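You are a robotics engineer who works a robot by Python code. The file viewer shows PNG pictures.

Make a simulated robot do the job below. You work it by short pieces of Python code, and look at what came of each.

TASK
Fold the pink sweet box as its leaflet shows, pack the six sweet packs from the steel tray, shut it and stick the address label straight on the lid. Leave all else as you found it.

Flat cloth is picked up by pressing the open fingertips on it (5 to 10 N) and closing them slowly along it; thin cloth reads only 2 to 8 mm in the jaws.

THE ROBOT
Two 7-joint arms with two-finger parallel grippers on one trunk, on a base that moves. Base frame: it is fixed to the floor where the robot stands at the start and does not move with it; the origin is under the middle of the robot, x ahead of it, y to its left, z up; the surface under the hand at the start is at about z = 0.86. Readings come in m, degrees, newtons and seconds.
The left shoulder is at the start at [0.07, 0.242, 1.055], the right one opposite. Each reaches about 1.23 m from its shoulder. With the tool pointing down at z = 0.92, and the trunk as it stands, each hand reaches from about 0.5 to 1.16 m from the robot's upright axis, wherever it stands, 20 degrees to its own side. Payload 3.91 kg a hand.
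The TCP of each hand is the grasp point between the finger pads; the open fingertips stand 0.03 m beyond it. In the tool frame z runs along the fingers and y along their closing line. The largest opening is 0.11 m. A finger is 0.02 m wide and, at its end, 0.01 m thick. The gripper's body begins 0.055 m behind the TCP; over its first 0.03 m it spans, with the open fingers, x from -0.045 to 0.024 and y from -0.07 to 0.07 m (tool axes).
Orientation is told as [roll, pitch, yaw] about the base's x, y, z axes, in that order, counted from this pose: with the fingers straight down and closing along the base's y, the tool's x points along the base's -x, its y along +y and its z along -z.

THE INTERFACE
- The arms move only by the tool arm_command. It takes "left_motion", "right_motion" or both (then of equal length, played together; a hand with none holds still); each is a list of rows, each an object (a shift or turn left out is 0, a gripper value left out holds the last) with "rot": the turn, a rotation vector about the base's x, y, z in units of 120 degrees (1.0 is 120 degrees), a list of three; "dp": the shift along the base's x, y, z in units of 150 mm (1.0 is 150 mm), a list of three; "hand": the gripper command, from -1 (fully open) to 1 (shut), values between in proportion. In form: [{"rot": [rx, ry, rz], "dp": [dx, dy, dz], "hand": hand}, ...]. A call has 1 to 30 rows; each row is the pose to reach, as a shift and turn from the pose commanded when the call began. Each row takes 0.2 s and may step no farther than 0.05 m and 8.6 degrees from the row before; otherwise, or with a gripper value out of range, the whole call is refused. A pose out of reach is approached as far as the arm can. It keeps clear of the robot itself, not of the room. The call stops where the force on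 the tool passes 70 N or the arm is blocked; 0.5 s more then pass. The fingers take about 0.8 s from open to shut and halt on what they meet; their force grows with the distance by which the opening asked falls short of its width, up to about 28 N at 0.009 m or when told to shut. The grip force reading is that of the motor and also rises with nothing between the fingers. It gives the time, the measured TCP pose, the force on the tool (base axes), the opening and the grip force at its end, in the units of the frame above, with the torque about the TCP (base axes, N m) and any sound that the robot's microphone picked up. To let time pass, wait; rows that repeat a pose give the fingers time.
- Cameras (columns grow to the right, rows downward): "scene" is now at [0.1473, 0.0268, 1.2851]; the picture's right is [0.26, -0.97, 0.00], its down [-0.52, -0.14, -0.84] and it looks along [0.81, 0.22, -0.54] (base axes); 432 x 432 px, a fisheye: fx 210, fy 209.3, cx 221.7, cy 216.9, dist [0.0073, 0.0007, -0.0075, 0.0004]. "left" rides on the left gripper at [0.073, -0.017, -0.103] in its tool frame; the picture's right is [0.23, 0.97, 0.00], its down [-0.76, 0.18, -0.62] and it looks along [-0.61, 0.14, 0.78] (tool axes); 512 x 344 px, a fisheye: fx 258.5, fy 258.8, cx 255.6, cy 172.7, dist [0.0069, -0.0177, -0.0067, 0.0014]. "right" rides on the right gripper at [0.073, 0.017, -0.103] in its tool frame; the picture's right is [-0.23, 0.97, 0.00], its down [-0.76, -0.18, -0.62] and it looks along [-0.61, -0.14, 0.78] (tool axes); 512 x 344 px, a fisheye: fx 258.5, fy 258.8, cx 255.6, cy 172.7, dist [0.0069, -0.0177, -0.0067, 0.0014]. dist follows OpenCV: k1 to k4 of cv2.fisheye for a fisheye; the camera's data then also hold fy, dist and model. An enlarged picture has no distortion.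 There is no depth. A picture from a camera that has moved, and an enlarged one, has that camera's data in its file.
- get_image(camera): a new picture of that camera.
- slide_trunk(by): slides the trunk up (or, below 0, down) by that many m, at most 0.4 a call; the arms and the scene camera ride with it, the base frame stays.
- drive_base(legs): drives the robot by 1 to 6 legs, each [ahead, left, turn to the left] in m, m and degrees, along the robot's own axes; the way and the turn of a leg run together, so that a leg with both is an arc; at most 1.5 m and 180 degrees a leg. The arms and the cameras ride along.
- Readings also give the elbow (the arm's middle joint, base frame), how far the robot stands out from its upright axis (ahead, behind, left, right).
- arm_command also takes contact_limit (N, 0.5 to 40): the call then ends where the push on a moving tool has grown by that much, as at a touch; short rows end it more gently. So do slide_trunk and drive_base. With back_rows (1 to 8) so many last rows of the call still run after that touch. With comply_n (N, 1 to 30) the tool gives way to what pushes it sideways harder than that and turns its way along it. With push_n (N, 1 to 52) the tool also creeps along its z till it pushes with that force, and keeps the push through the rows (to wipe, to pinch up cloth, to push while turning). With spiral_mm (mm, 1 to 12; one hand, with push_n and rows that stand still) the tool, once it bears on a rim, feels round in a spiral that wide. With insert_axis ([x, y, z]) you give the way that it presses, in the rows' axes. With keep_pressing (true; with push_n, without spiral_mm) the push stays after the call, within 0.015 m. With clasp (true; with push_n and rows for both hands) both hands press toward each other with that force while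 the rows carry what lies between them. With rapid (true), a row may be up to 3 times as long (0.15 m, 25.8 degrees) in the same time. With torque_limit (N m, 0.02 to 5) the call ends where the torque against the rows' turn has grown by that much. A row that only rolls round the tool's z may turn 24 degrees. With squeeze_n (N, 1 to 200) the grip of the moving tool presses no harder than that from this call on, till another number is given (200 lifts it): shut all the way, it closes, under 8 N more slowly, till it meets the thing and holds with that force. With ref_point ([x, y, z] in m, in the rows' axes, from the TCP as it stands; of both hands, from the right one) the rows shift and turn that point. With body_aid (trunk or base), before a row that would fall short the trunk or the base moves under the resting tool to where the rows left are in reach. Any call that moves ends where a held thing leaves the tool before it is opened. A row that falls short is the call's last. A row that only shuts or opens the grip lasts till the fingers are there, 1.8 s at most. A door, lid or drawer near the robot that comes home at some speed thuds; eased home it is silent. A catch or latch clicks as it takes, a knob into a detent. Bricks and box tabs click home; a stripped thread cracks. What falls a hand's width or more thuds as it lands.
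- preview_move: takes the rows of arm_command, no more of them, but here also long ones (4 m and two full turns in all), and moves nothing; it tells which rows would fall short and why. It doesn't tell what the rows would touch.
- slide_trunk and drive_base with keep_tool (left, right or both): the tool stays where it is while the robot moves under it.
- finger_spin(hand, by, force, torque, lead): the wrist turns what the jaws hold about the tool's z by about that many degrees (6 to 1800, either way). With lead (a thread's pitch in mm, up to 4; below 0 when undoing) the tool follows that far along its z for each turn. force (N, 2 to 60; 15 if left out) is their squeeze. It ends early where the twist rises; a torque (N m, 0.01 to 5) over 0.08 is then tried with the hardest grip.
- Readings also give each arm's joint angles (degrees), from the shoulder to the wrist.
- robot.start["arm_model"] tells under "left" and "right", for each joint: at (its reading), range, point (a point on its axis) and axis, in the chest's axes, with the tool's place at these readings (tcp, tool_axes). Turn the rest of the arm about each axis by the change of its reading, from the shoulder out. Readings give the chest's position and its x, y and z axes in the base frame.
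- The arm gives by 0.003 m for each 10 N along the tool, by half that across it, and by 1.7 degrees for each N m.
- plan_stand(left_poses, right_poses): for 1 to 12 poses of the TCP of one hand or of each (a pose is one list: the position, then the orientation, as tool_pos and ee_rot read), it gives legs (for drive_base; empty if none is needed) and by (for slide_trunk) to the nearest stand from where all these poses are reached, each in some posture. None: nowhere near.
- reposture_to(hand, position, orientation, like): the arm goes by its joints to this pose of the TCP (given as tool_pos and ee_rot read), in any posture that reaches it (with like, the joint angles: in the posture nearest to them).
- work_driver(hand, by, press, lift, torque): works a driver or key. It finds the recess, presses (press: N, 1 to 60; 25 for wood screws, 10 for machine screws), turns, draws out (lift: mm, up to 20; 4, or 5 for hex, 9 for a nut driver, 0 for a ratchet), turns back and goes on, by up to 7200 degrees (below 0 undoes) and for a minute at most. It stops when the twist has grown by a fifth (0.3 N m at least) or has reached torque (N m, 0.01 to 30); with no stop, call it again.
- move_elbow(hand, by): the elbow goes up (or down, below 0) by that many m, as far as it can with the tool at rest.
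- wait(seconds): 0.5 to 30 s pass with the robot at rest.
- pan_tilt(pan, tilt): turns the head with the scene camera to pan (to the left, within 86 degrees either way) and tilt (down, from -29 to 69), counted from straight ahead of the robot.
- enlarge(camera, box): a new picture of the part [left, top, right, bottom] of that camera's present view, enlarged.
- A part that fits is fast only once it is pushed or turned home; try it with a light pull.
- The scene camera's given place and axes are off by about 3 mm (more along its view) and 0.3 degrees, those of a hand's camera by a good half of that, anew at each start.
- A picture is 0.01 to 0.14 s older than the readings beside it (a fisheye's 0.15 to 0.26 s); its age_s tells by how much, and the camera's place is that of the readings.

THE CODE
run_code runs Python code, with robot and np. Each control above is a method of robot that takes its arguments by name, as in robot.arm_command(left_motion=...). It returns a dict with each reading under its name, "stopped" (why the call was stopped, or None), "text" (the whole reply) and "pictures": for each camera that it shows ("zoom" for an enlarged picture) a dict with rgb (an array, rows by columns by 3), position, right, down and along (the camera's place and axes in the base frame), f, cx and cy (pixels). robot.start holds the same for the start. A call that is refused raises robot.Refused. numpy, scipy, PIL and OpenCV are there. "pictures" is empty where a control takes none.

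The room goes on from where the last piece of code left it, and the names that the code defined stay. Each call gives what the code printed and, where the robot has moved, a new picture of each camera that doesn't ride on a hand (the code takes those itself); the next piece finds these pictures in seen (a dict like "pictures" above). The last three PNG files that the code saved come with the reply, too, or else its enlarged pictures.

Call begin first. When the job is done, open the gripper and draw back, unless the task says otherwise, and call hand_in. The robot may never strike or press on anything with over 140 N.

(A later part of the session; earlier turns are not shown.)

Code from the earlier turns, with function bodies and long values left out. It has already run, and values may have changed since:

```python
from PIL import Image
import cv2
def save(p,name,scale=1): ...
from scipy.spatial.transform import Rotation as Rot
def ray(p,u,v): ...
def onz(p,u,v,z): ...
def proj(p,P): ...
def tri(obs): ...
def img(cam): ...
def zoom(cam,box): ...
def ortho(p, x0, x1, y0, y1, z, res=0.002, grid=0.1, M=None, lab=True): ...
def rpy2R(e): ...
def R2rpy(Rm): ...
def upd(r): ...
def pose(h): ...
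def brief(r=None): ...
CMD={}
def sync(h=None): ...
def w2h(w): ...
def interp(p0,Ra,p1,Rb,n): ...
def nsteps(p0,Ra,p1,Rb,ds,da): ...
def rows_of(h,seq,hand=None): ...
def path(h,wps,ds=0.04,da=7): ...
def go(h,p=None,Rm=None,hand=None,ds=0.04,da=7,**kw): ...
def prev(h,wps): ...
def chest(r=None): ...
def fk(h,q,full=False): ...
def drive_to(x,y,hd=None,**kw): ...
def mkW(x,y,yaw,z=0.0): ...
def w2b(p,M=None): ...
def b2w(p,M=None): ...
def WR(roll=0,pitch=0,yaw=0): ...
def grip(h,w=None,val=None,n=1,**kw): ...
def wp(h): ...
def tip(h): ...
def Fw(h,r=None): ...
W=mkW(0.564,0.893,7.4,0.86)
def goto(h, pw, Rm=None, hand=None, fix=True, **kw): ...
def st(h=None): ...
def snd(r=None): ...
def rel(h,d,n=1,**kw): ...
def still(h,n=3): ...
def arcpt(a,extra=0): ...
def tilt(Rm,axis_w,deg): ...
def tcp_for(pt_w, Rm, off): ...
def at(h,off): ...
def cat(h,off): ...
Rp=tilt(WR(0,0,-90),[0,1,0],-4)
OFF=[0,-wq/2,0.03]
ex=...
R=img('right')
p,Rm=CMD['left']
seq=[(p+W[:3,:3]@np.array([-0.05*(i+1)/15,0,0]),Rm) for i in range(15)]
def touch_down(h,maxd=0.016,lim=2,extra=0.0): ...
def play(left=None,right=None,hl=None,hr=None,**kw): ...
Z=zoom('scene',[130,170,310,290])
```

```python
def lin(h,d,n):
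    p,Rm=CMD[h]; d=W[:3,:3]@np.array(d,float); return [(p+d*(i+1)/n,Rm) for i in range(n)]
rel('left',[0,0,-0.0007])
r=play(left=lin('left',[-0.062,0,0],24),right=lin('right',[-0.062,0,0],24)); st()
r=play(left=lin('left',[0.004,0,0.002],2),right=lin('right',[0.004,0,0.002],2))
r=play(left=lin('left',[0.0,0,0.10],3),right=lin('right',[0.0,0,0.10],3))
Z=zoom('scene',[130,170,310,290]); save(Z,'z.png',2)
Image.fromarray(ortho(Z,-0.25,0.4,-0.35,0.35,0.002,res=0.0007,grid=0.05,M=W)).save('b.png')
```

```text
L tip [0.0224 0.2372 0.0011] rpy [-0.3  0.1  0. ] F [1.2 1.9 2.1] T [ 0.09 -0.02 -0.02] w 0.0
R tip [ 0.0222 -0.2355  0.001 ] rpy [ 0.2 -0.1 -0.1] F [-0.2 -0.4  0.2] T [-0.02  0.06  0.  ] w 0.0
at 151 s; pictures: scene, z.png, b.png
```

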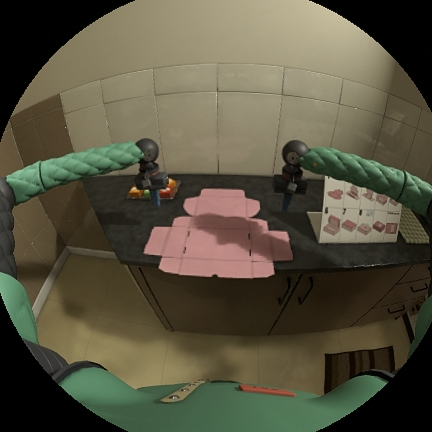

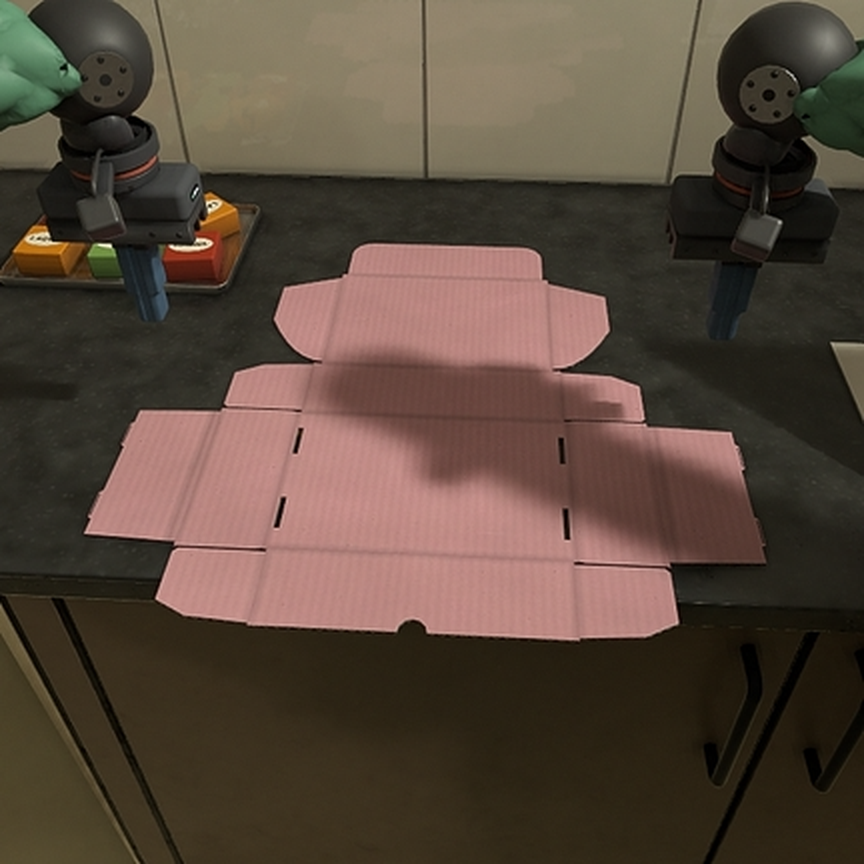

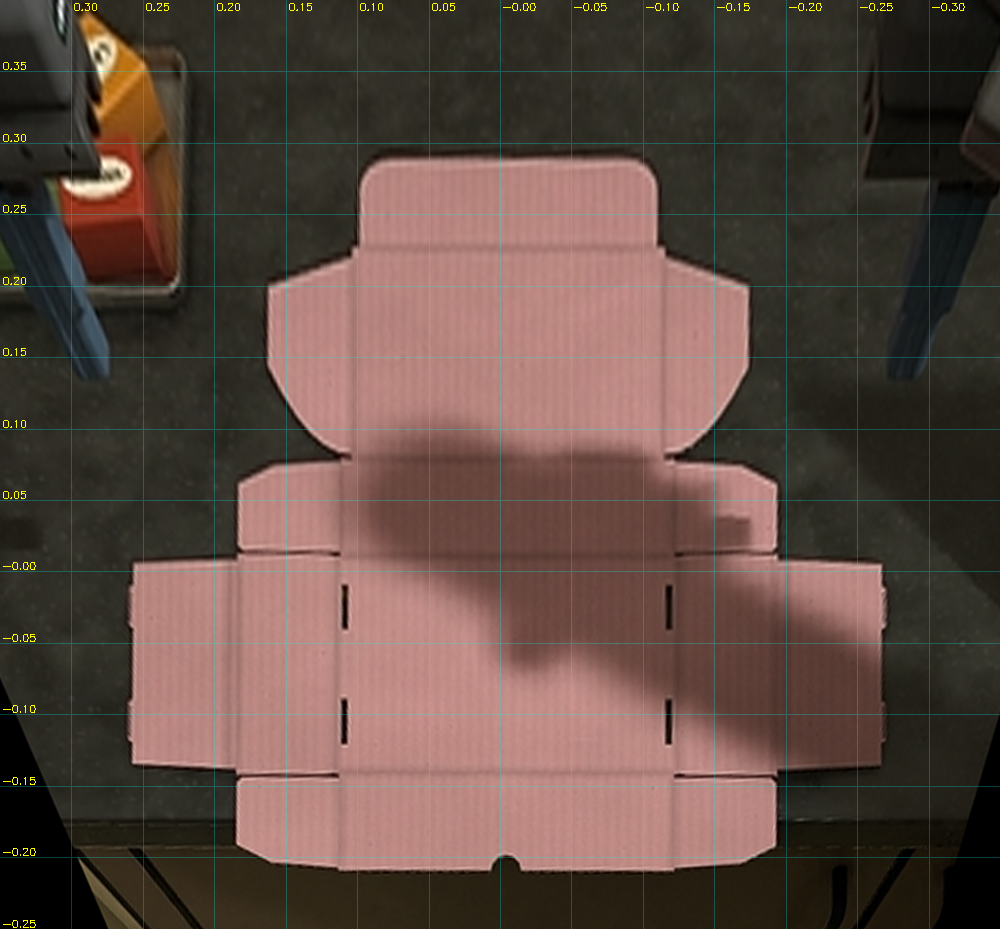

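```python
hx,hy,Hh=0.0765,0.1205,0.069; ey=0.118; ZM=0.0012; LID=0.1485; ly=0.110
def Tr(x=0,y=0,z=0):
    M=np.eye(4); M[:3,3]=[x,y,z]; return M
def Ro(ax,d):
    M=np.eye(4); M[:3,:3]=Rot.from_euler(ax,d,degrees=True).as_matrix(); return M
ANG0=dict(F=0,B=0,eFL=0,eFR=0,eBL=0,eBR=0,L1=0,L2=0,L3=0,R1=0,R2=0,R3=0,lid=0,wL=0,wR=0,tk=0)
def model(A):
    a={**ANG0,**A}; P={}
    def add(n,M,pts): P[n]=(M,np.array([[p[0],p[1],0,1] for p in pts])@M.T)
    M0=Tr(z=ZM); add('base',M0,[(-hx,-hy),(hx,-hy),(hx,hy),(-hx,hy)])
    for sx in (1,-1):
        for sy in (1,-1): add(f'slot{sx}{sy}',M0,[(sx*0.025,sy*0.112),(sx*0.056,sy*0.112),(sx*0.056,sy*0.1165),(sx*0.025,sy*0.1165)])
    for n,s in (('F',-1),('B',1)):
        M=M0@Tr(x=s*hx)@Ro('y',-s*a[n]); add(n,M,[(0,-ey),(s*Hh,-ey),(s*Hh,ey),(0,ey)])
        for m,t in (('L',1),('R',-1)):
            Me=M@Tr(y=t*ey)@Ro('x',t*a['e'+n+m])
            add('e'+n+m,Me,[(s*0.003,0),(s*0.003,t*0.069),(s*0.007,t*0.073),(s*0.051,t*0.073),(s*0.064,t*0.047),(s*0.067,0)])
        if n=='B':
            Ml=M@Tr(x=Hh)@Ro('y',-a['lid']); add('lid',Ml,[(0,-ly),(LID,-ly),(LID,ly),(0,ly)])
            for m,t in (('L',1),('R',-1)):
                add('w'+m,Ml@Tr(y=t*ly)@Ro('x',t*a['w'+m]),[(0.003,0),(0.008,t*0.018),(0.025,t*0.038),(0.066,t*0.060),(0.122,t*0.060),(0.143,0)])
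            add('tk',Ml@Tr(x=LID)@Ro('y',-a['tk']),[(0,-0.105),(0.045,-0.105),(0.058,-0.098),(0.063,-0.085),(0.063,0.085),(0.058,0.098),(0.045,0.105),(0,0.105)])
    for m,t in (('L',1),('R',-1)):
        M=M0@Tr(y=t*hy)@Ro('x',t*a[m+'1']); add(m+'1',M,[(-0.078,0),(-0.078,t*0.0705),(0.078,t*0.0705),(0.078,0)])
        M=M@Tr(y=t*0.0705)@Ro('x',t*a[m+'2']); add(m+'2',M,[(-0.074,0),(-0.074,t*0.0065),(0.074,t*0.0065),(0.074,0)])
        M=M@Tr(y=t*0.0065)@Ro('x',t*a[m+'3']); add(m+'3',M,[(-0.074,0),(-0.0705,t*0.0675),(0.0705,t*0.0675),(0.074,0)])
    return P
def overlay(p,Bm,A,scale=2,only=None,col=(0,255,255)):
    im=cv2.resize(np.asarray(p['rgb']).astype('uint8'),None,fx=scale,fy=scale,interpolation=cv2.INTER_CUBIC)
    for n,(M,pts) in model(A).items():
        if only and n not in only: continue
        Q=(pts@Bm.T)[:,:3]
        for i in range(len(Q)):
            s=np.linspace(0,1,12)[:,None]; uv=(proj(p,Q[i]*(1-s)+Q[(i+1)%len(Q)]*s)+0.5)*scale-0.5
            if np.abs(uv).max()<1e4: cv2.polylines(im,[np.round(uv*16).astype(np.int32)],False,col,1,cv2.LINE_AA,4)
    return im
def BM(x,y,yaw=0): return W@Tr(x,y,0)@Ro('z',yaw)
BOX=BM(-0.064,-0.005,0)
Image.fromarray(overlay(Z,BOX,{},2.5)).save('a.png')
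r=goto('left',[-0.06,0.10,0.15],WR(0,0,-90),hand=w2h(0.06))
L=img('left'); Image.fromarray(overlay(L,BOX,{},2.5)).save('l.png')
R=img('right'); Image.fromarray(overlay(R,BOX,{},2.5)).save('r.png')
```

```text
at 155 s; pictures: scene, a.png, l.png, r.png
```

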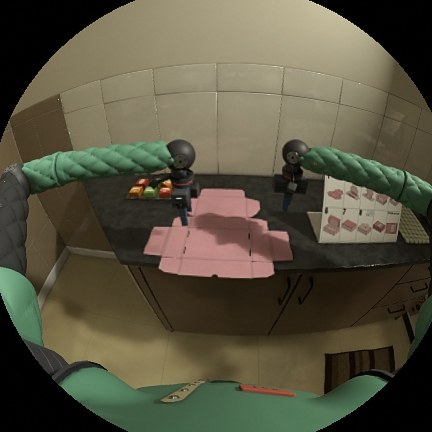

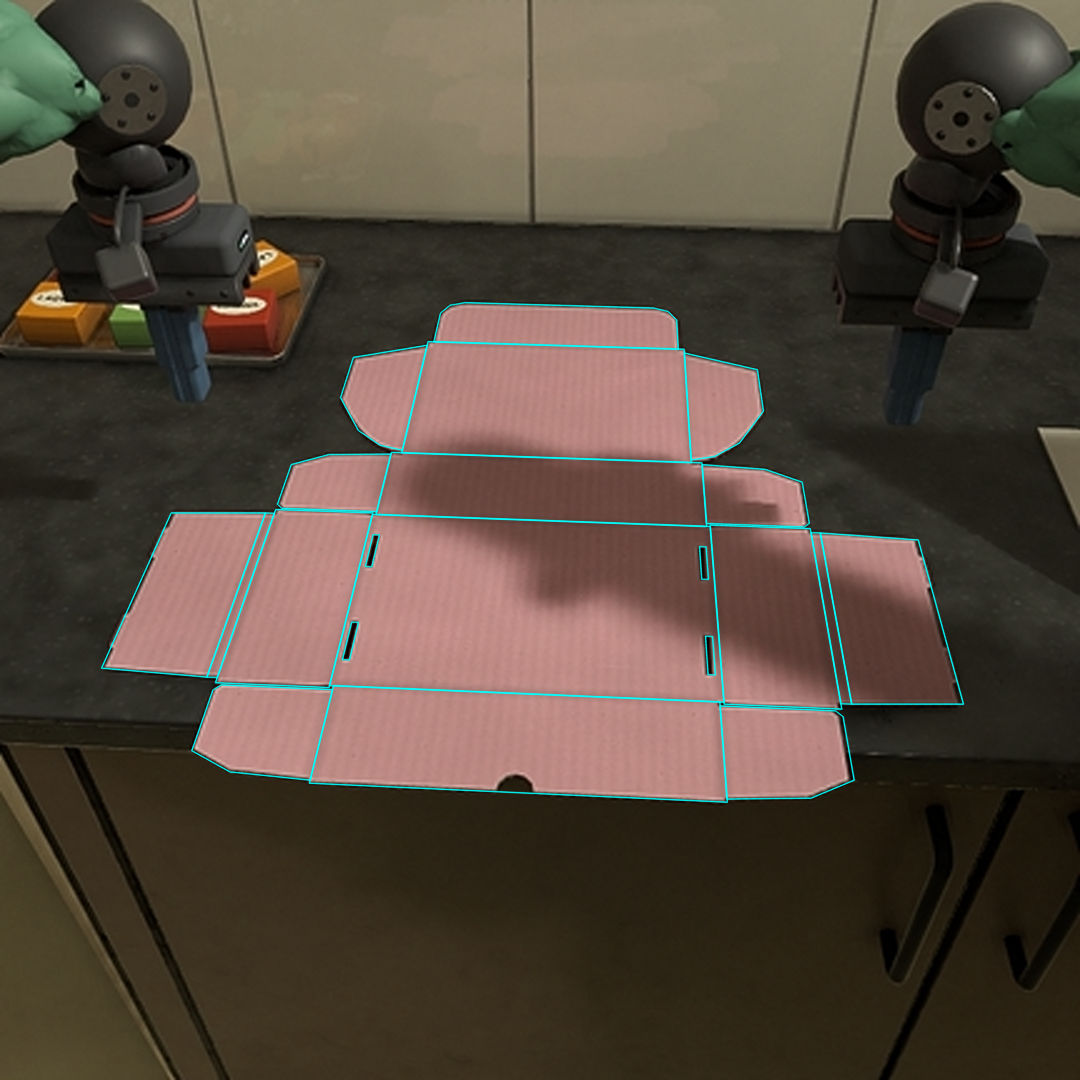

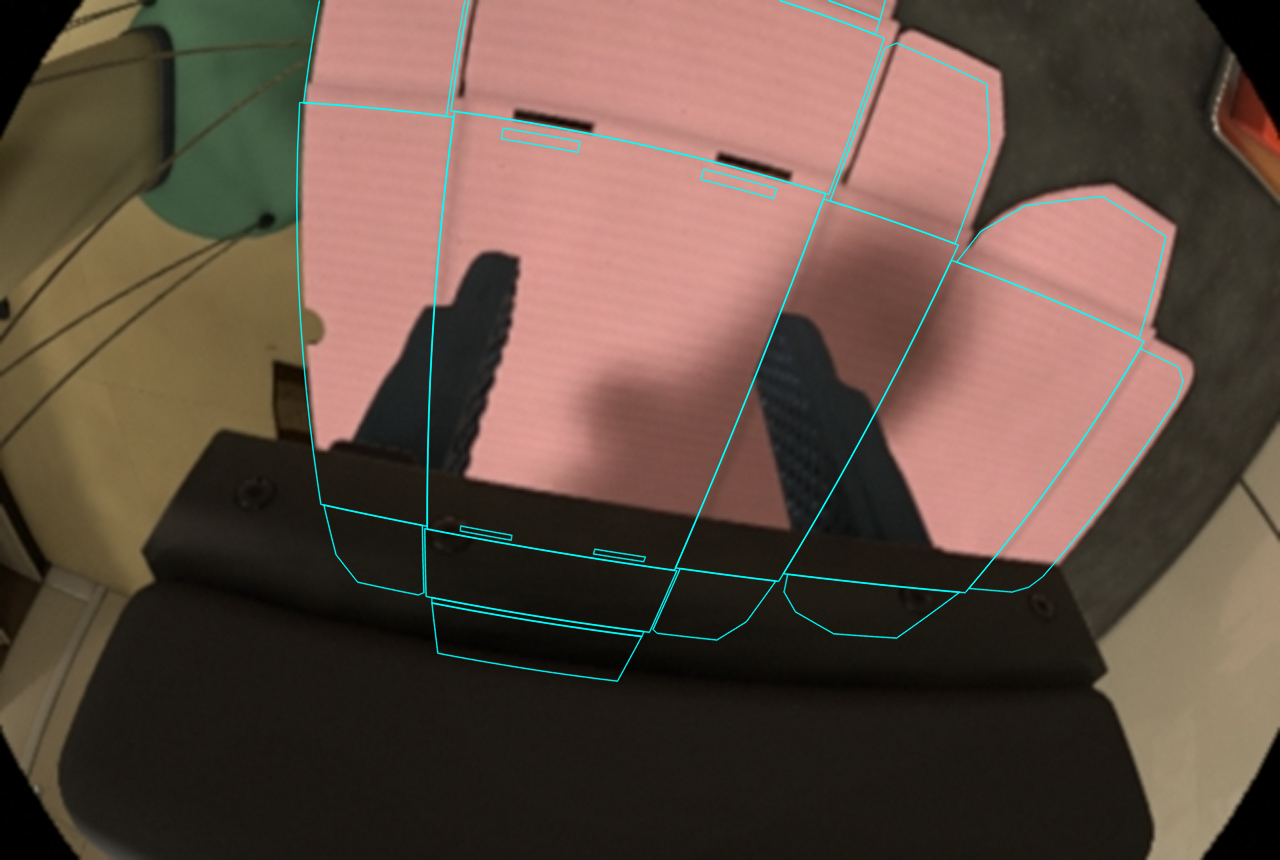

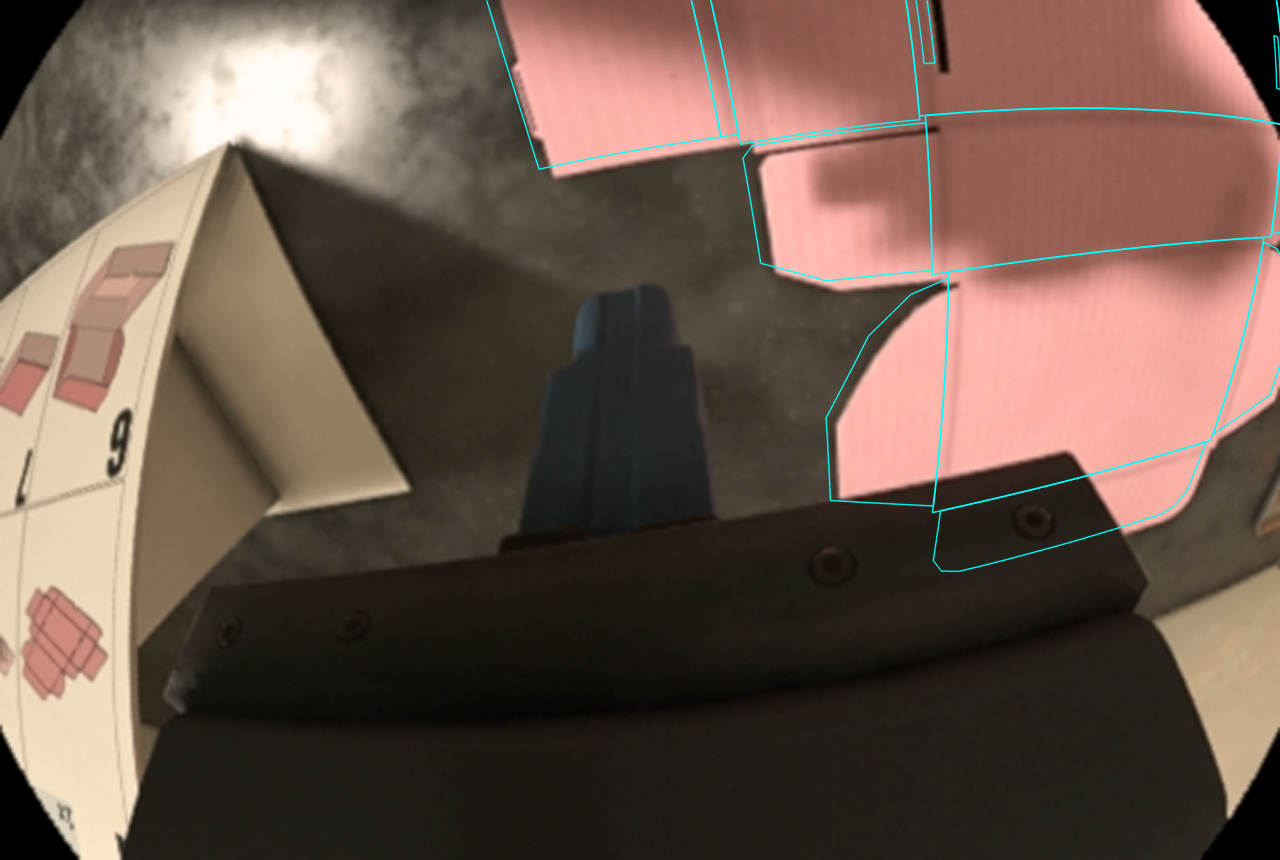

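```python
views=[]
def grab(h):
    p=img(h); views.append((h,p)); return p
r=goto('right',[-0.08,-0.24,0.2],WR())
for pw,Rm in [([-0.06,0.06,0.16],WR(0,0,-90)),([-0.10,0.02,0.14],WR(0,0,0)),([-0.04,0.0,0.14],WR(0,0,90)),([-0.07,0.0,0.10],WR(0,20,0)),([-0.09,0.05,0.22],WR(0,0,-45))]:
    r=goto('left',pw,Rm); upd(robot.wait(seconds=0.5)); grab('left')
r=goto('left',[-0.06,0.27,0.2],WR(0,0,-45))
for pw,Rm in [([-0.10,-0.02,0.14],WR(0,0,0)),([-0.06,0.03,0.16],WR(0,0,-90)),([-0.03,0.0,0.14],WR(0,0,-180)),([-0.07,0.0,0.10],WR(0,20,0)),([-0.09,-0.05,0.22],WR(0,0,35))]:
    if abs(R2rpy(W[:3,:3].T@CMD['right'][1])[2])>150: goto('right',[-0.06,0,0.16],WR(0,0,-90))
    r=goto('right',pw,Rm,hand=-1.0); upd(robot.wait(seconds=0.5)); grab('right')
r=goto('right',[-0.1,-0.25,0.2],WR()); brief()
Zs=zoom('scene',[165,200,275,290]); views.append(('scene',Zs))
BOX=BM(-0.059,0.001,0)
ims=[cv2.resize(overlay(p,BOX,{},1),(400,269)) for h,p in views[:10]]+[np.zeros((269,400,3),'uint8')]*2
Image.fromarray(np.vstack([np.hstack(ims[i:i+3]) for i in (0,3,6,9)])).save('a.png')
```

```text
L pos [0.4696 1.158  1.0597] rot [  0.   -0.3 -37.7] F [ 0.1 -0.1 -0.2] w 0.0601 g 0.0 J [ 97  64 -92 120  94 -92  11] elb [0.1  1.51 1.24]
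R pos [0.4978 0.6356 1.0612] rot [0.2 0.2 7.4] F [-0.4 -0.1  0. ] w 0.1101 g 0.0 J [  89   54  -82  126  -86   96 -109] elb [0.35 0.16 1.2 ]
base [-0.1414, 0.7595, 7.6] chest [-0.132  0.76   1.199] stopped None clock 204.0
at 204 s; pictures: scene, a.png
```

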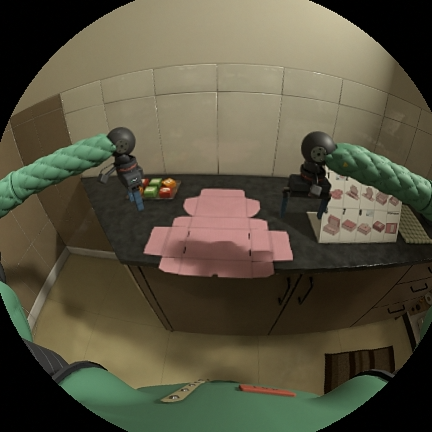

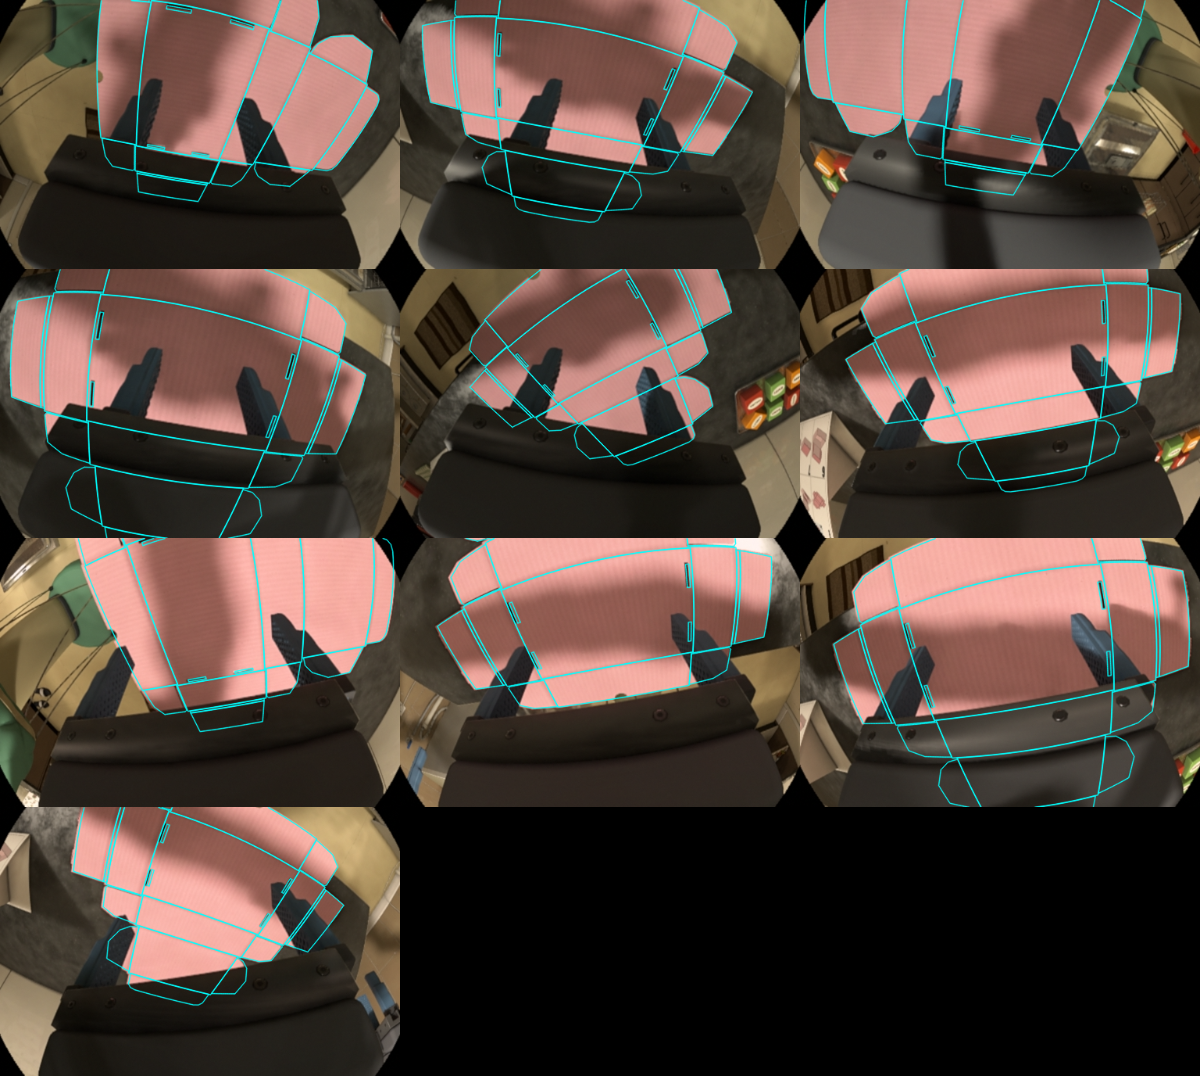

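```python
from scipy.optimize import least_squares
from scipy import ndimage as ndi
def find_slot(p,Bm,sx,sy):
    res=0.0004; cx,cy=sx*0.0405,sy*0.1143
    o=ortho(p,cx-0.028,cx+0.028,cy-0.014,cy+0.014,0.0022,res=res,grid=0,M=Bm).astype(float)
    g=o[...,0]; bg=ndi.grey_closing(g,size=(1,35)); d=(bg-g)/np.maximum(bg,1)
    if np.percentile(bg,3)<70: return None
    m=d>0.55*d.max(); lab,n=ndi.label(m)
    if n==0 or d.max()<0.3: return None
    k=np.argmax(ndi.sum(m,lab,range(1,n+1)))+1; mm=lab==k
    rr,cc=np.nonzero(mm); ln=(rr.max()-rr.min())*res
    if not 0.026<ln<0.036: return None
    x=cx+0.028-(rr.max()+rr.min())/2*res; y=cy+0.014-np.average(cc,weights=d[mm])*res
    return np.array([x,y,0.0022])
obs=[]
for i,(h,p) in enumerate(views):
    Bm=BOX if h!='scene' else BM(-0.064,-0.005,0)
    for sx in (1,-1):
        for sy in (1,-1):
            q=find_slot(p,Bm,sx,sy)
            if q is not None:
                P=w2b(q,Bm); obs.append((i,sx,sy,proj(p,P))); print(i,h,sx,sy,(b2w(P)-[-0.059+sx*0.0405,0.001+sy*0.1143,0]).round(4)[:2])
def corr(p,c):
    q=dict(p); A=np.array([p['right'],p['down'],p['along']]).T
    A2=A@Rot.from_rotvec(c[3:]).as_matrix(); q['position']=np.array(p['position'])+A@c[:3]
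    q['right'],q['down'],q['along']=A2.T; return q
IDX={'left':0,'right':1,'scene':2}
def resid(v):
    Bm=BM(*v[:3]); out=[]
    for i,sx,sy,uv in obs:
        h,p=views[i]; c=v[5+6*IDX[h]:11+6*IDX[h]]; q=corr(p,c); P=w2b([sx*v[3],sy*v[4],0.0022],Bm)
        out+=list((proj(q,P)-uv)/q['f']*np.linalg.norm(P-q['position'])/0.0006)
    for h,k in IDX.items():
        s=0.6 if h!='scene' else 1.0
        out+=list(v[5+6*k:11+6*k]/(s*np.array([0.002,0.002,0.004,0.004,0.004,0.004])))
    return np.array(out)
sol=least_squares(resid,np.r_[-0.059,0.001,0,0.0405,0.1143,np.zeros(18)],loss='soft_l1',x_scale=np.r_[1e-3,1e-3,0.3,np.full(20,1e-3)])
v=sol.x; print(v[:5].round(4)); print((v[5:].reshape(3,6)*1000).round(1)); print(np.sqrt(np.mean(resid(v)[:2*len(obs)]**2))*0.6,'mm')
```

```text
0 left 1 1 [-0.0006  0.0028]
0 left -1 1 [-0.0098  0.012 ]
1 left 1 -1 [-0.002   0.0016]
1 left -1 1 [-0.0024  0.0011]
1 left -1 -1 [-0.002   0.0019]
2 left 1 1 [-0.0002 -0.0015]
2 left -1 1 [ 0.0006 -0.0016]
3 left -1 1 [-0.0016 -0.0001]
3 left -1 -1 [-0.0016  0.001 ]
4 left 1 1 [-0.0036  0.0023]
4 left -1 1 [-0.0028  0.0024]
5 right 1 -1 [-0.0004 -0.0009]
5 right -1 1 [-0.0008  0.0011]
5 right -1 -1 [-0.0008 -0.0008]
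6 right -1 -1 [-0.003   0.0011]
7 right 1 1 [0.0016 0.0042]
7 right 1 -1 [0.0018 0.002 ]
8 right -1 1 [-0.0006  0.0003]
9 right 1 1 [-0.0002 -0.0022]
9 right 1 -1 [ 0.0006 -0.0038]
9 right -1 -1 [-0.0002 -0.0037]
10 scene 1 1 [-0.0062 -0.0067]
10 scene 1 -1 [-0.0064 -0.0051]
10 scene -1 1 [-0.0054 -0.0062]
10 scene -1 -1 [-0.0056 -0.0047]
[-0.059   0.0022  0.1093  0.0405  0.1144]
[[ 0.   1.1 -0.  -3.8 -0.2  0.5]
 [ 0.3 -0.5  2.4 -1.9  7.1  0.5]
 [-1.1 -1.2 -0.6  4.6 -7.1 -0.9]]
1.8977180948923813 mm
at 204 s; pictures: none, as the robot has not moved
```

```python
obs=[o for o in obs if not (o[0]==0 and o[1]==-1)]
sol=least_squares(resid,v,loss='soft_l1',x_scale=np.r_[1e-3,1e-3,0.3,np.full(20,1e-3)]); v=sol.x
print(v[:5].round(4)); print((v[5:].reshape(3,6)*1000).round(1)); print(np.sqrt(np.mean(resid(v)[:2*len(obs)]**2))*0.6,'mm')
CAL={h:v[5+6*k:11+6*k].copy() for h,k in IDX.items()}
def img(cam): return corr(robot.get_image(camera=cam)['pictures'][cam],CAL[cam])
def zoom(cam,box): return corr(robot.enlarge(camera=cam,box=[int(b) for b in box])['pictures']['zoom'],CAL[cam])
W0=W.copy()
W=BM(*v[:3]); BOX=W.copy()   # work frame now = box frame
print(W.round(4))
def hold(h,pw,Rm,w=0.06,F=20,zabove=0.04):
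    goto(h,[pw[0],pw[1],zabove+0.03],Rm,hand=w2h(w) if w>0 else 1.0,fix=False)
    goto(h,[pw[0],pw[1],0.039],Rm)
    touch_down(h)
    return play(**{h:[CMD[h]]*5},push_n=F,keep_pressing=True)
goto('left',[0.035,0.08,0.16],WR(0,0,-90))
hold('left',[0.035,0.08],WR(0,0,-90),0.06,25); st('left')
Rf=tilt(WR(0,0,0),[0,1,0],-45); print((W[:3,:3].T@Rf).round(2))
T0=[0,0,0.03]
print(prev('right',[(w2b(tcp_for([-0.19,-0.04,0.05],Rf,T0)),Rf),(w2b(tcp_for([-0.17,-0.04,-0.02],Rf,T0)),Rf),(w2b(tcp_for([-0.125,-0.04,-0.02],Rf,T0)),Rf)]))
```

```text
[-0.059   0.002   0.0865  0.0405  0.1144]
[[-0.2  1.5 -0.2 -2.6 -0.1  0.5]
 [ 0.5 -0.5  2.5 -1.8  6.7  0.7]
 [-1.1 -1.3 -0.5  4.5 -6.8 -0.7]]
0.525406565073873 mm
[[ 0.9915 -0.1303  0.      0.5055]
 [ 0.1303  0.9915  0.      0.893 ]
 [ 0.      0.      1.      0.86  ]
 [ 0.      0.      0.      1.    ]]
STOP: stopped in row 8 (left hand): the force on the tool changed by as much as w
L tip [0.0359 0.0822 0.0034] rpy [  0.    0.  -89.7] F [-2.7  1.8 25.1] T [0.09 0.05 0.01] w 0.0596
[[-0.71 -0.    0.71]
 [ 0.    1.   -0.  ]
 [-0.71 -0.   -0.71]]
right hand would fall short: row 1, 2 (row 1: joint 4 at its end (1 is at the shoulder); short by 0.115 m and 17.0 degrees; another posture of the arm reaches the last pose; with body_aid the robot looks for a place from which the rows are in reach)
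at 213 s; pictures: scene
```

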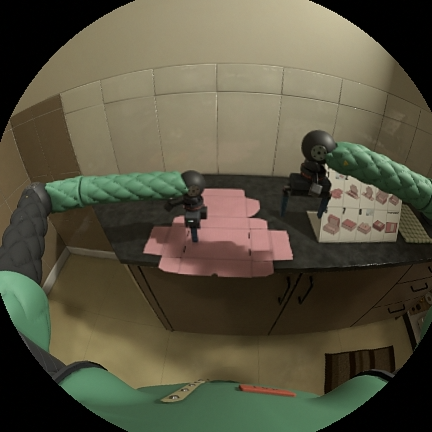

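```python
sync('left'); rel('left',[0,0,0.06],3)
r=upd(robot.drive_base(legs=[[-0.10,0,0]])); sync(); brief()
goto('left',[0.035,0.08,0.12],WR(0,0,-90)); L=img('left'); Image.fromarray(overlay(L,BOX,{},2)).save('l.png')
hold('left',[0.035,0.08],WR(0,0,-90),0.06,25); st('left')
print(prev('right',[(w2b(tcp_for([-0.19,-0.04,0.05],Rf,T0)),Rf),(w2b(tcp_for([-0.17,-0.04,-0.02],Rf,T0)),Rf),(w2b(tcp_for([-0.125,-0.04,-0.02],Rf,T0)),Rf)]))
Z=zoom('scene',[150,170,300,280]); Image.fromarray(overlay(Z,BOX,{},2)).save('a.png')
```

```text
L pos [0.4287 0.9694 0.9425] rot [ -0.2   0.  -82. ] F [-0.2  0.2 -0.2] w 0.06 g 0.0 J [ 89  44 -95 114  86 -84 -19] elb [0.16 1.39 1.19]
R pos [0.3974 0.6234 1.0619] rot [0.3 0.2 7.5] F [-0.4 -1.  -0.6] w 0.1101 g 0.1 J [  90   55  -82  126  -86   96 -109] elb [0.25 0.14 1.2 ]
base [-0.2405, 0.7431, 7.4] chest [-0.232  0.746  1.2  ] stopped None clock 215.8
STOP: stopped in row 9 (left hand): the force on the tool changed by as much as w
L tip [0.0354 0.0793 0.0033] rpy [  0.    0.1 -89.6] F [-4.6  2.2 25.8] T [ 0.06  0.11 -0.03] w 0.0595
every row is in reach
at 223 s; pictures: scene, l.png, a.png
```

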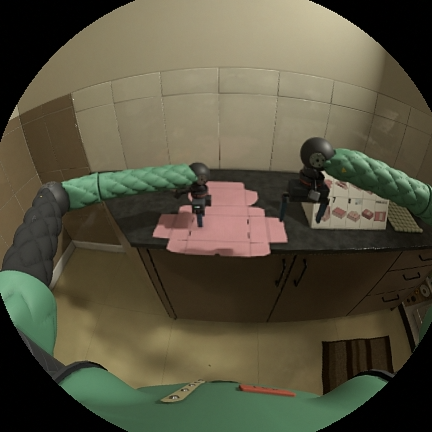

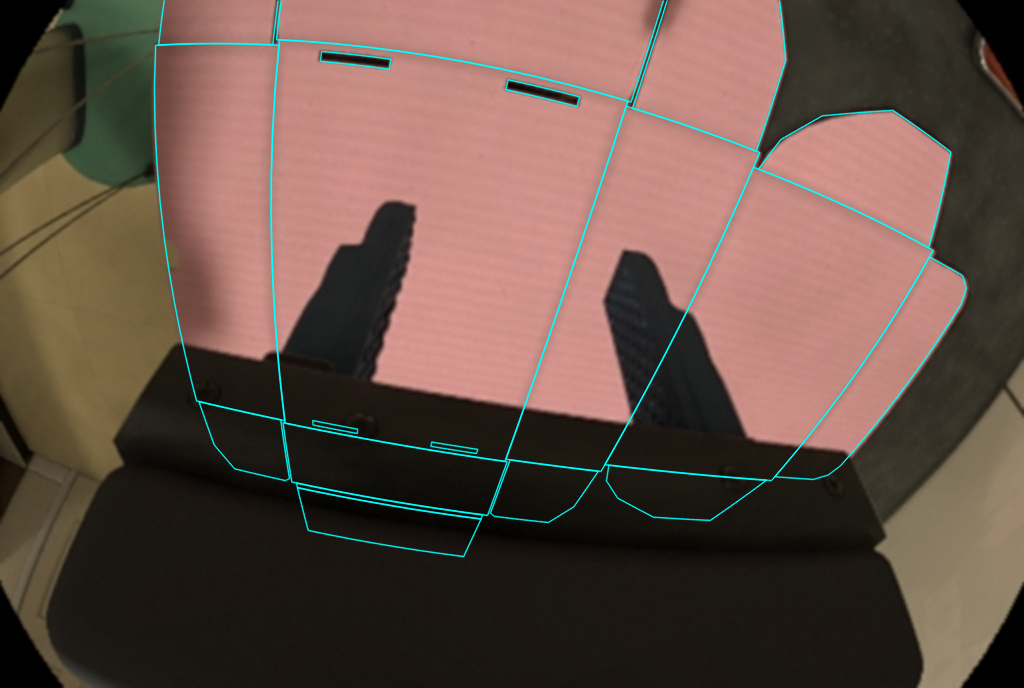

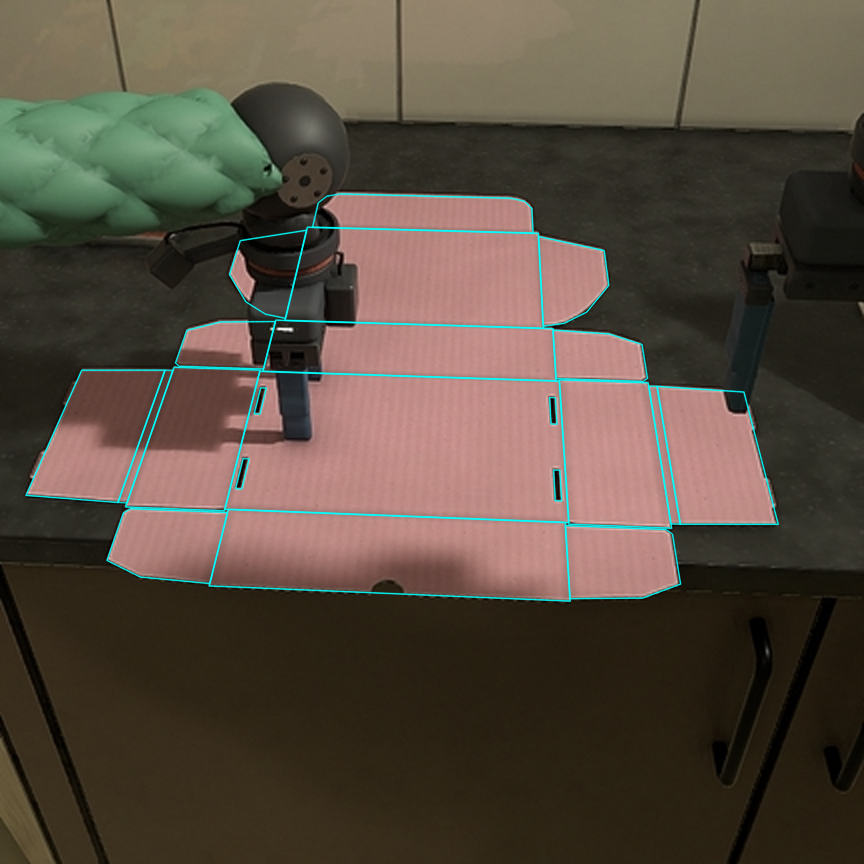

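```python
yF=-0.025
def fw_tip(th,r=0.044):
    t=np.radians(th); n=np.array([0.7071,0.7071])
    if th<=45:
        e=np.array([-hx-0.069*np.cos(t),0.069*np.sin(t)]); c=e-0.025*np.array([-0.7071,0.7071])
    else: c=np.array([-hx-r*np.cos(t),r*np.sin(t)])
    tp=c-0.009*n; return [tp[0],yF,tp[1]]
def pose_tip(pt,Rm,off=T0): return (w2b(tcp_for(pt,Rm,off)),Rm)
goto('right',tcp_for([-0.19,yF,0.07],Rf,T0),Rf,hand=1.0,fix=False)
goto('right',tcp_for([-0.175,yF,-0.028],Rf,T0),Rf)
goto('right',tcp_for([-0.136,yF,-0.031],Rf,T0),Rf,ds=0.01); st()
last=-4
for th in [5,10,15,20,25,30,40,50,60,75,90]:
    seq=[pose_tip(fw_tip(a),Rf) for a in np.linspace(last,th,4)[1:]]; seq+=[seq[-1]]*2; last=th
    r=play(right=seq); F=Fw('right'); t=np.radians(th)
    print(th,tip('right').round(4),F.round(1),'T',round(-F[0]*np.sin(t)-F[2]*np.cos(t),1),'L',Fw('left').round(1))
    if r['stopped'] or np.linalg.norm(F)>20: break
L=img('left'); Image.fromarray(overlay(L,BOX,{'F':90},2)).save('l.png')
Z=zoom('scene',[150,170,300,280]); Image.fromarray(overlay(Z,BOX,{'F':90},2)).save('a.png')
```

```text
L tip [0.0354 0.0794 0.0033] rpy [  0.   -0.1 -89.6] F [-4.6 -1.6 24.3] T [-0.02  0.13 -0.01] w 0.0595
R tip [-0.1355 -0.0256 -0.03  ] rpy [ -0.2 -45.1   0.1] F [ 0.2  0.4 -0.3] T [-0.02  0.03 -0.02] w 0.0
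5 [-0.1342 -0.0244 -0.0182] [-1.7 -1.3 -1.9] T 2.0 L [-4.9 -1.7 24.7]
10 [-0.1329 -0.024  -0.0116] [-1.3 -0.6 -2.5] T 2.7 L [-4.7 -0.4 24.9]
15 [-0.1327 -0.0251 -0.005 ] [-2.  -1.1 -3.2] T 3.6 L [-5.  -1.2 25.3]
20 [-1.304e-01 -2.510e-02  1.000e-04] [-2.8 -1.5 -4.2] T 4.9 L [-3.1 -1.9 24.7]
25 [-0.1287 -0.0245  0.0058] [-3.  -1.9 -3.8] T 4.7 L [-3.5 -0.5 25.1]
30 [-0.1244 -0.0248  0.0099] [-3.7  0.7 -3.6] T 5.0 L [-3.5 -2.  24.2]
40 [-0.1189 -0.0237  0.0195] [-2.3 -1.4 -3.6] T 4.2 L [-1.9 -2.2 25.1]
50 [-0.114  -0.0236  0.0267] [-4.6  0.7 -4.8] T 6.6 L [-1.6 -2.2 23.9]
60 [-0.1073 -0.0242  0.0311] [-5.  -1.  -3.4] T 6.0 L [-1.5 -2.5 24. ]
75 [-0.0962 -0.0228  0.0372] [-5.5 -0.1 -2.4] T 5.9 L [-0.6 -3.1 24.2]
90 [-0.085  -0.0246  0.0398] [-5.2  0.1  0.1] T 5.2 L [-0.8 -2.3 24.9]
at 242 s; pictures: scene, l.png, a.png
```

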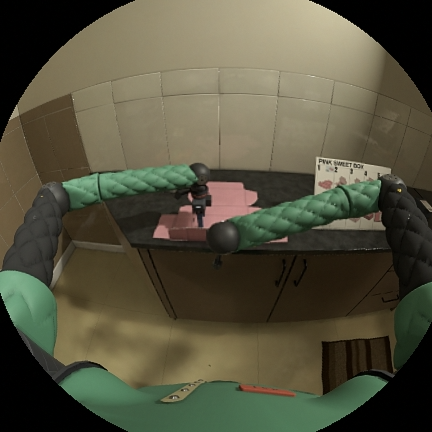

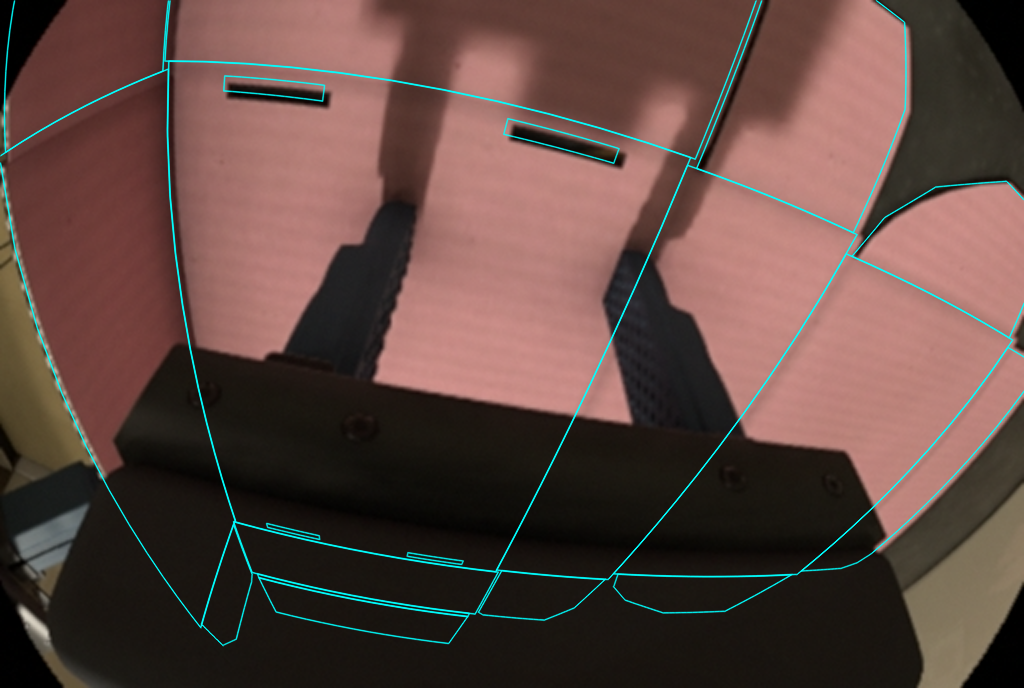

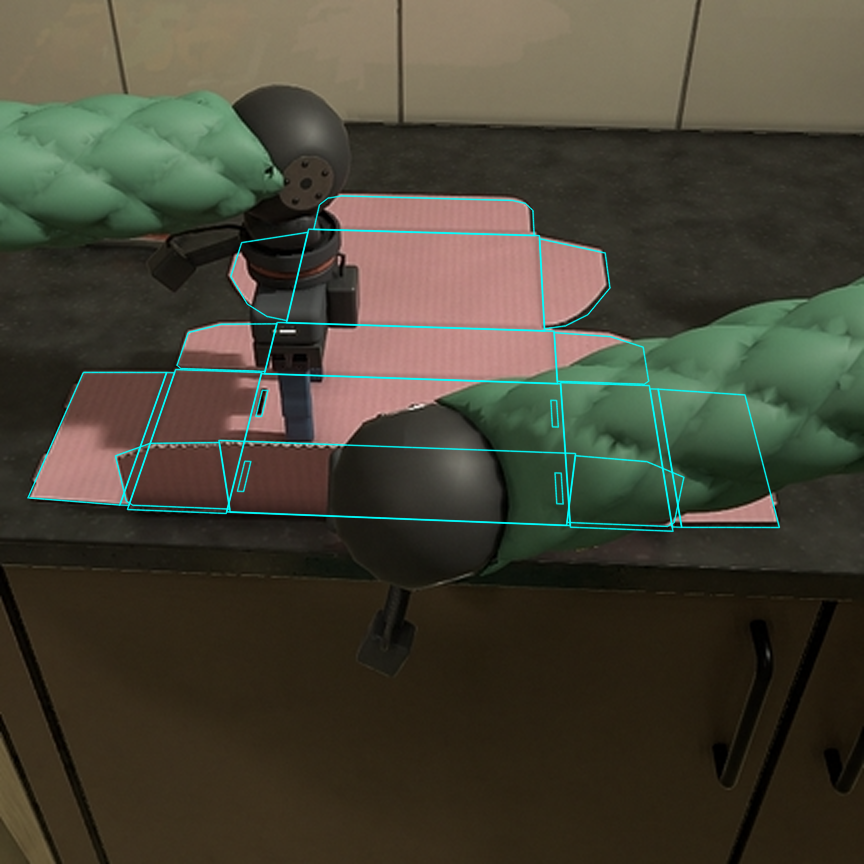

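```python
seq=[pose_tip(fw_tip(a),Rf) for a in np.linspace(90,46,10)[1:]]
r=play(right=seq); r=rel('right',[-0.03,0,0],2); st('right')
def multi(p,As,scale=2,only=None,Bm=None):
    cols=[(0,255,255),(255,255,0),(0,255,0),(255,255,255),(80,120,255)]
    im=cv2.resize(np.asarray(p['rgb']).astype('uint8'),None,fx=scale,fy=scale,interpolation=cv2.INTER_CUBIC)
    for A,col in zip(As,cols):
        for n,(M,pts) in model(A).items():
            if only and n not in only: continue
            Q=(pts@(BOX if Bm is None else Bm).T)[:,:3]
            for i in range(len(Q)):
                s=np.linspace(0,1,12)[:,None]; uv=(proj(p,Q[i]*(1-s)+Q[(i+1)%len(Q)]*s)+0.5)*scale-0.5
                if np.abs(uv).max()<1e4: cv2.polylines(im,[np.round(uv*16).astype(np.int32)],False,col,1,cv2.LINE_AA,4)
    return im
As=[{'F':a} for a in (60,70,80)]
L=img('left'); Image.fromarray(multi(L,As,2,['F','eFL'])).save('l.png')
Z=zoom('scene',[150,200,220,270]); Image.fromarray(multi(Z,As,2,['F','eFL'])).save('a.png')
```

```text
R tip [-0.1424 -0.0248  0.0263] rpy [ -0.3 -45.    0.2] F [-0.3 -0.7  0.9] T [ 0.02 -0.02  0.01] w 0.0
at 244 s; pictures: scene, l.png, a.png
```

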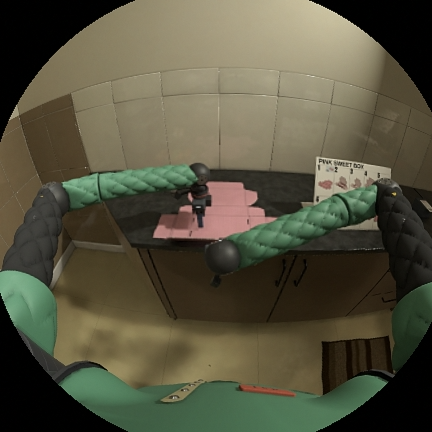

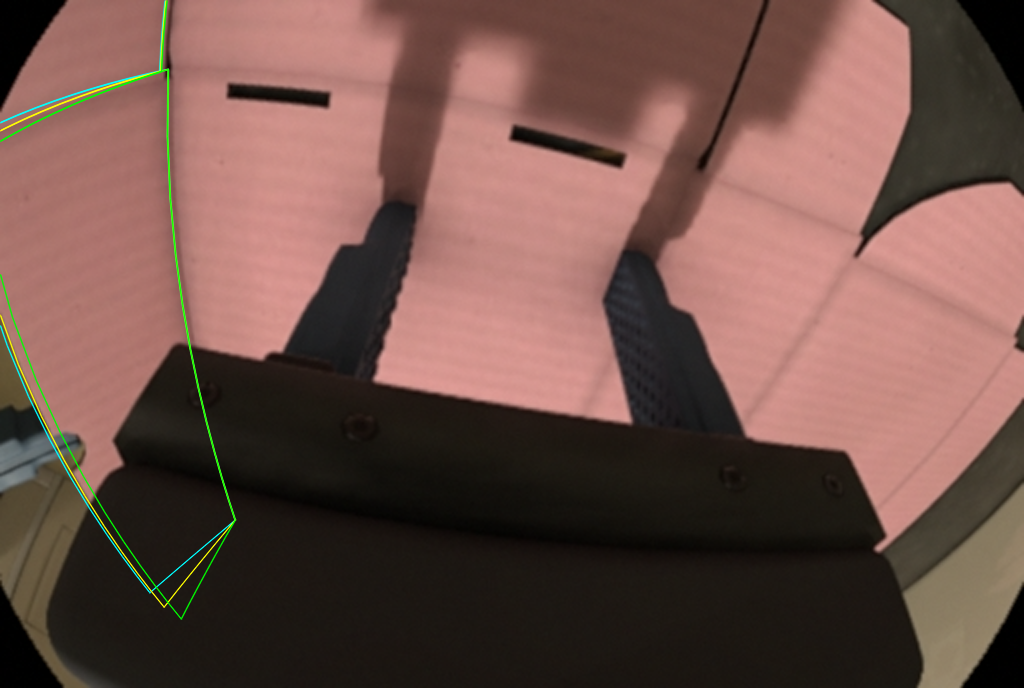

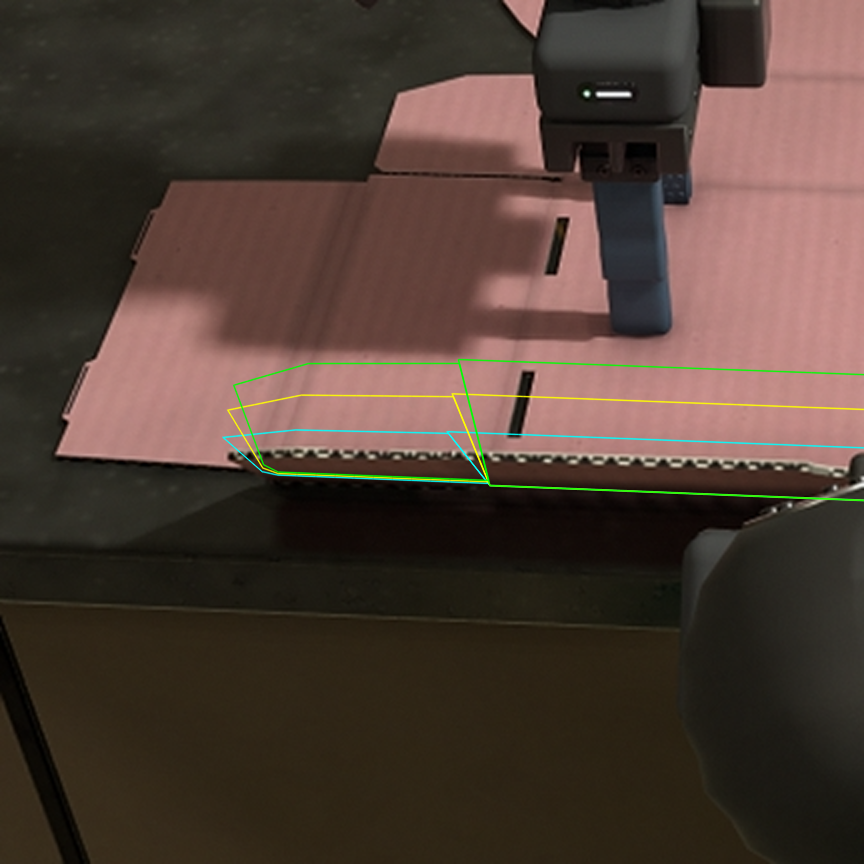

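```python
def fw_fold(thmax,start=50,hold_n=5):
    goto('right',tcp_for(fw_tip(start),Rf,T0),Rf)
    seq=[pose_tip(fw_tip(a),Rf) for a in np.linspace(start,thmax,20)[1:]]; seq+=[seq[-1]]*hold_n
    r=play(right=seq); st()
    L=img('left')
    seq=[pose_tip(fw_tip(a),Rf) for a in np.linspace(thmax,60,12)[1:]]
    r=play(right=seq); r=rel('right',[-0.03,-0.05,0],2)
    return L
L0=fw_fold(126)
Image.fromarray(multi(L0,[{'F':a} for a in (120,125,130)],2,['F','eFL'])).save('l0.png')
As=[{'F':a} for a in (80,85,90,95)]
L=img('left'); Image.fromarray(multi(L,As,2,['F','eFL'])).save('l.png')
Z=zoom('scene',[150,200,220,270]); Image.fromarray(multi(Z,As,2,['F','eFL'])).save('a.png')
```

```text
L tip [0.0349 0.0782 0.0034] rpy [  0.   -0.2 -89. ] F [-0.2 -2.6 24.6] T [-0.09  0.11  0.32] w 0.0593
R tip [-0.0573 -0.0258  0.0301] rpy [ -0.3 -45.    0.5] F [-6.   1.5  2.2] T [0.05 0.02 0.03] w 0.0
at 254 s; pictures: scene, l0.png, l.png, a.png
```

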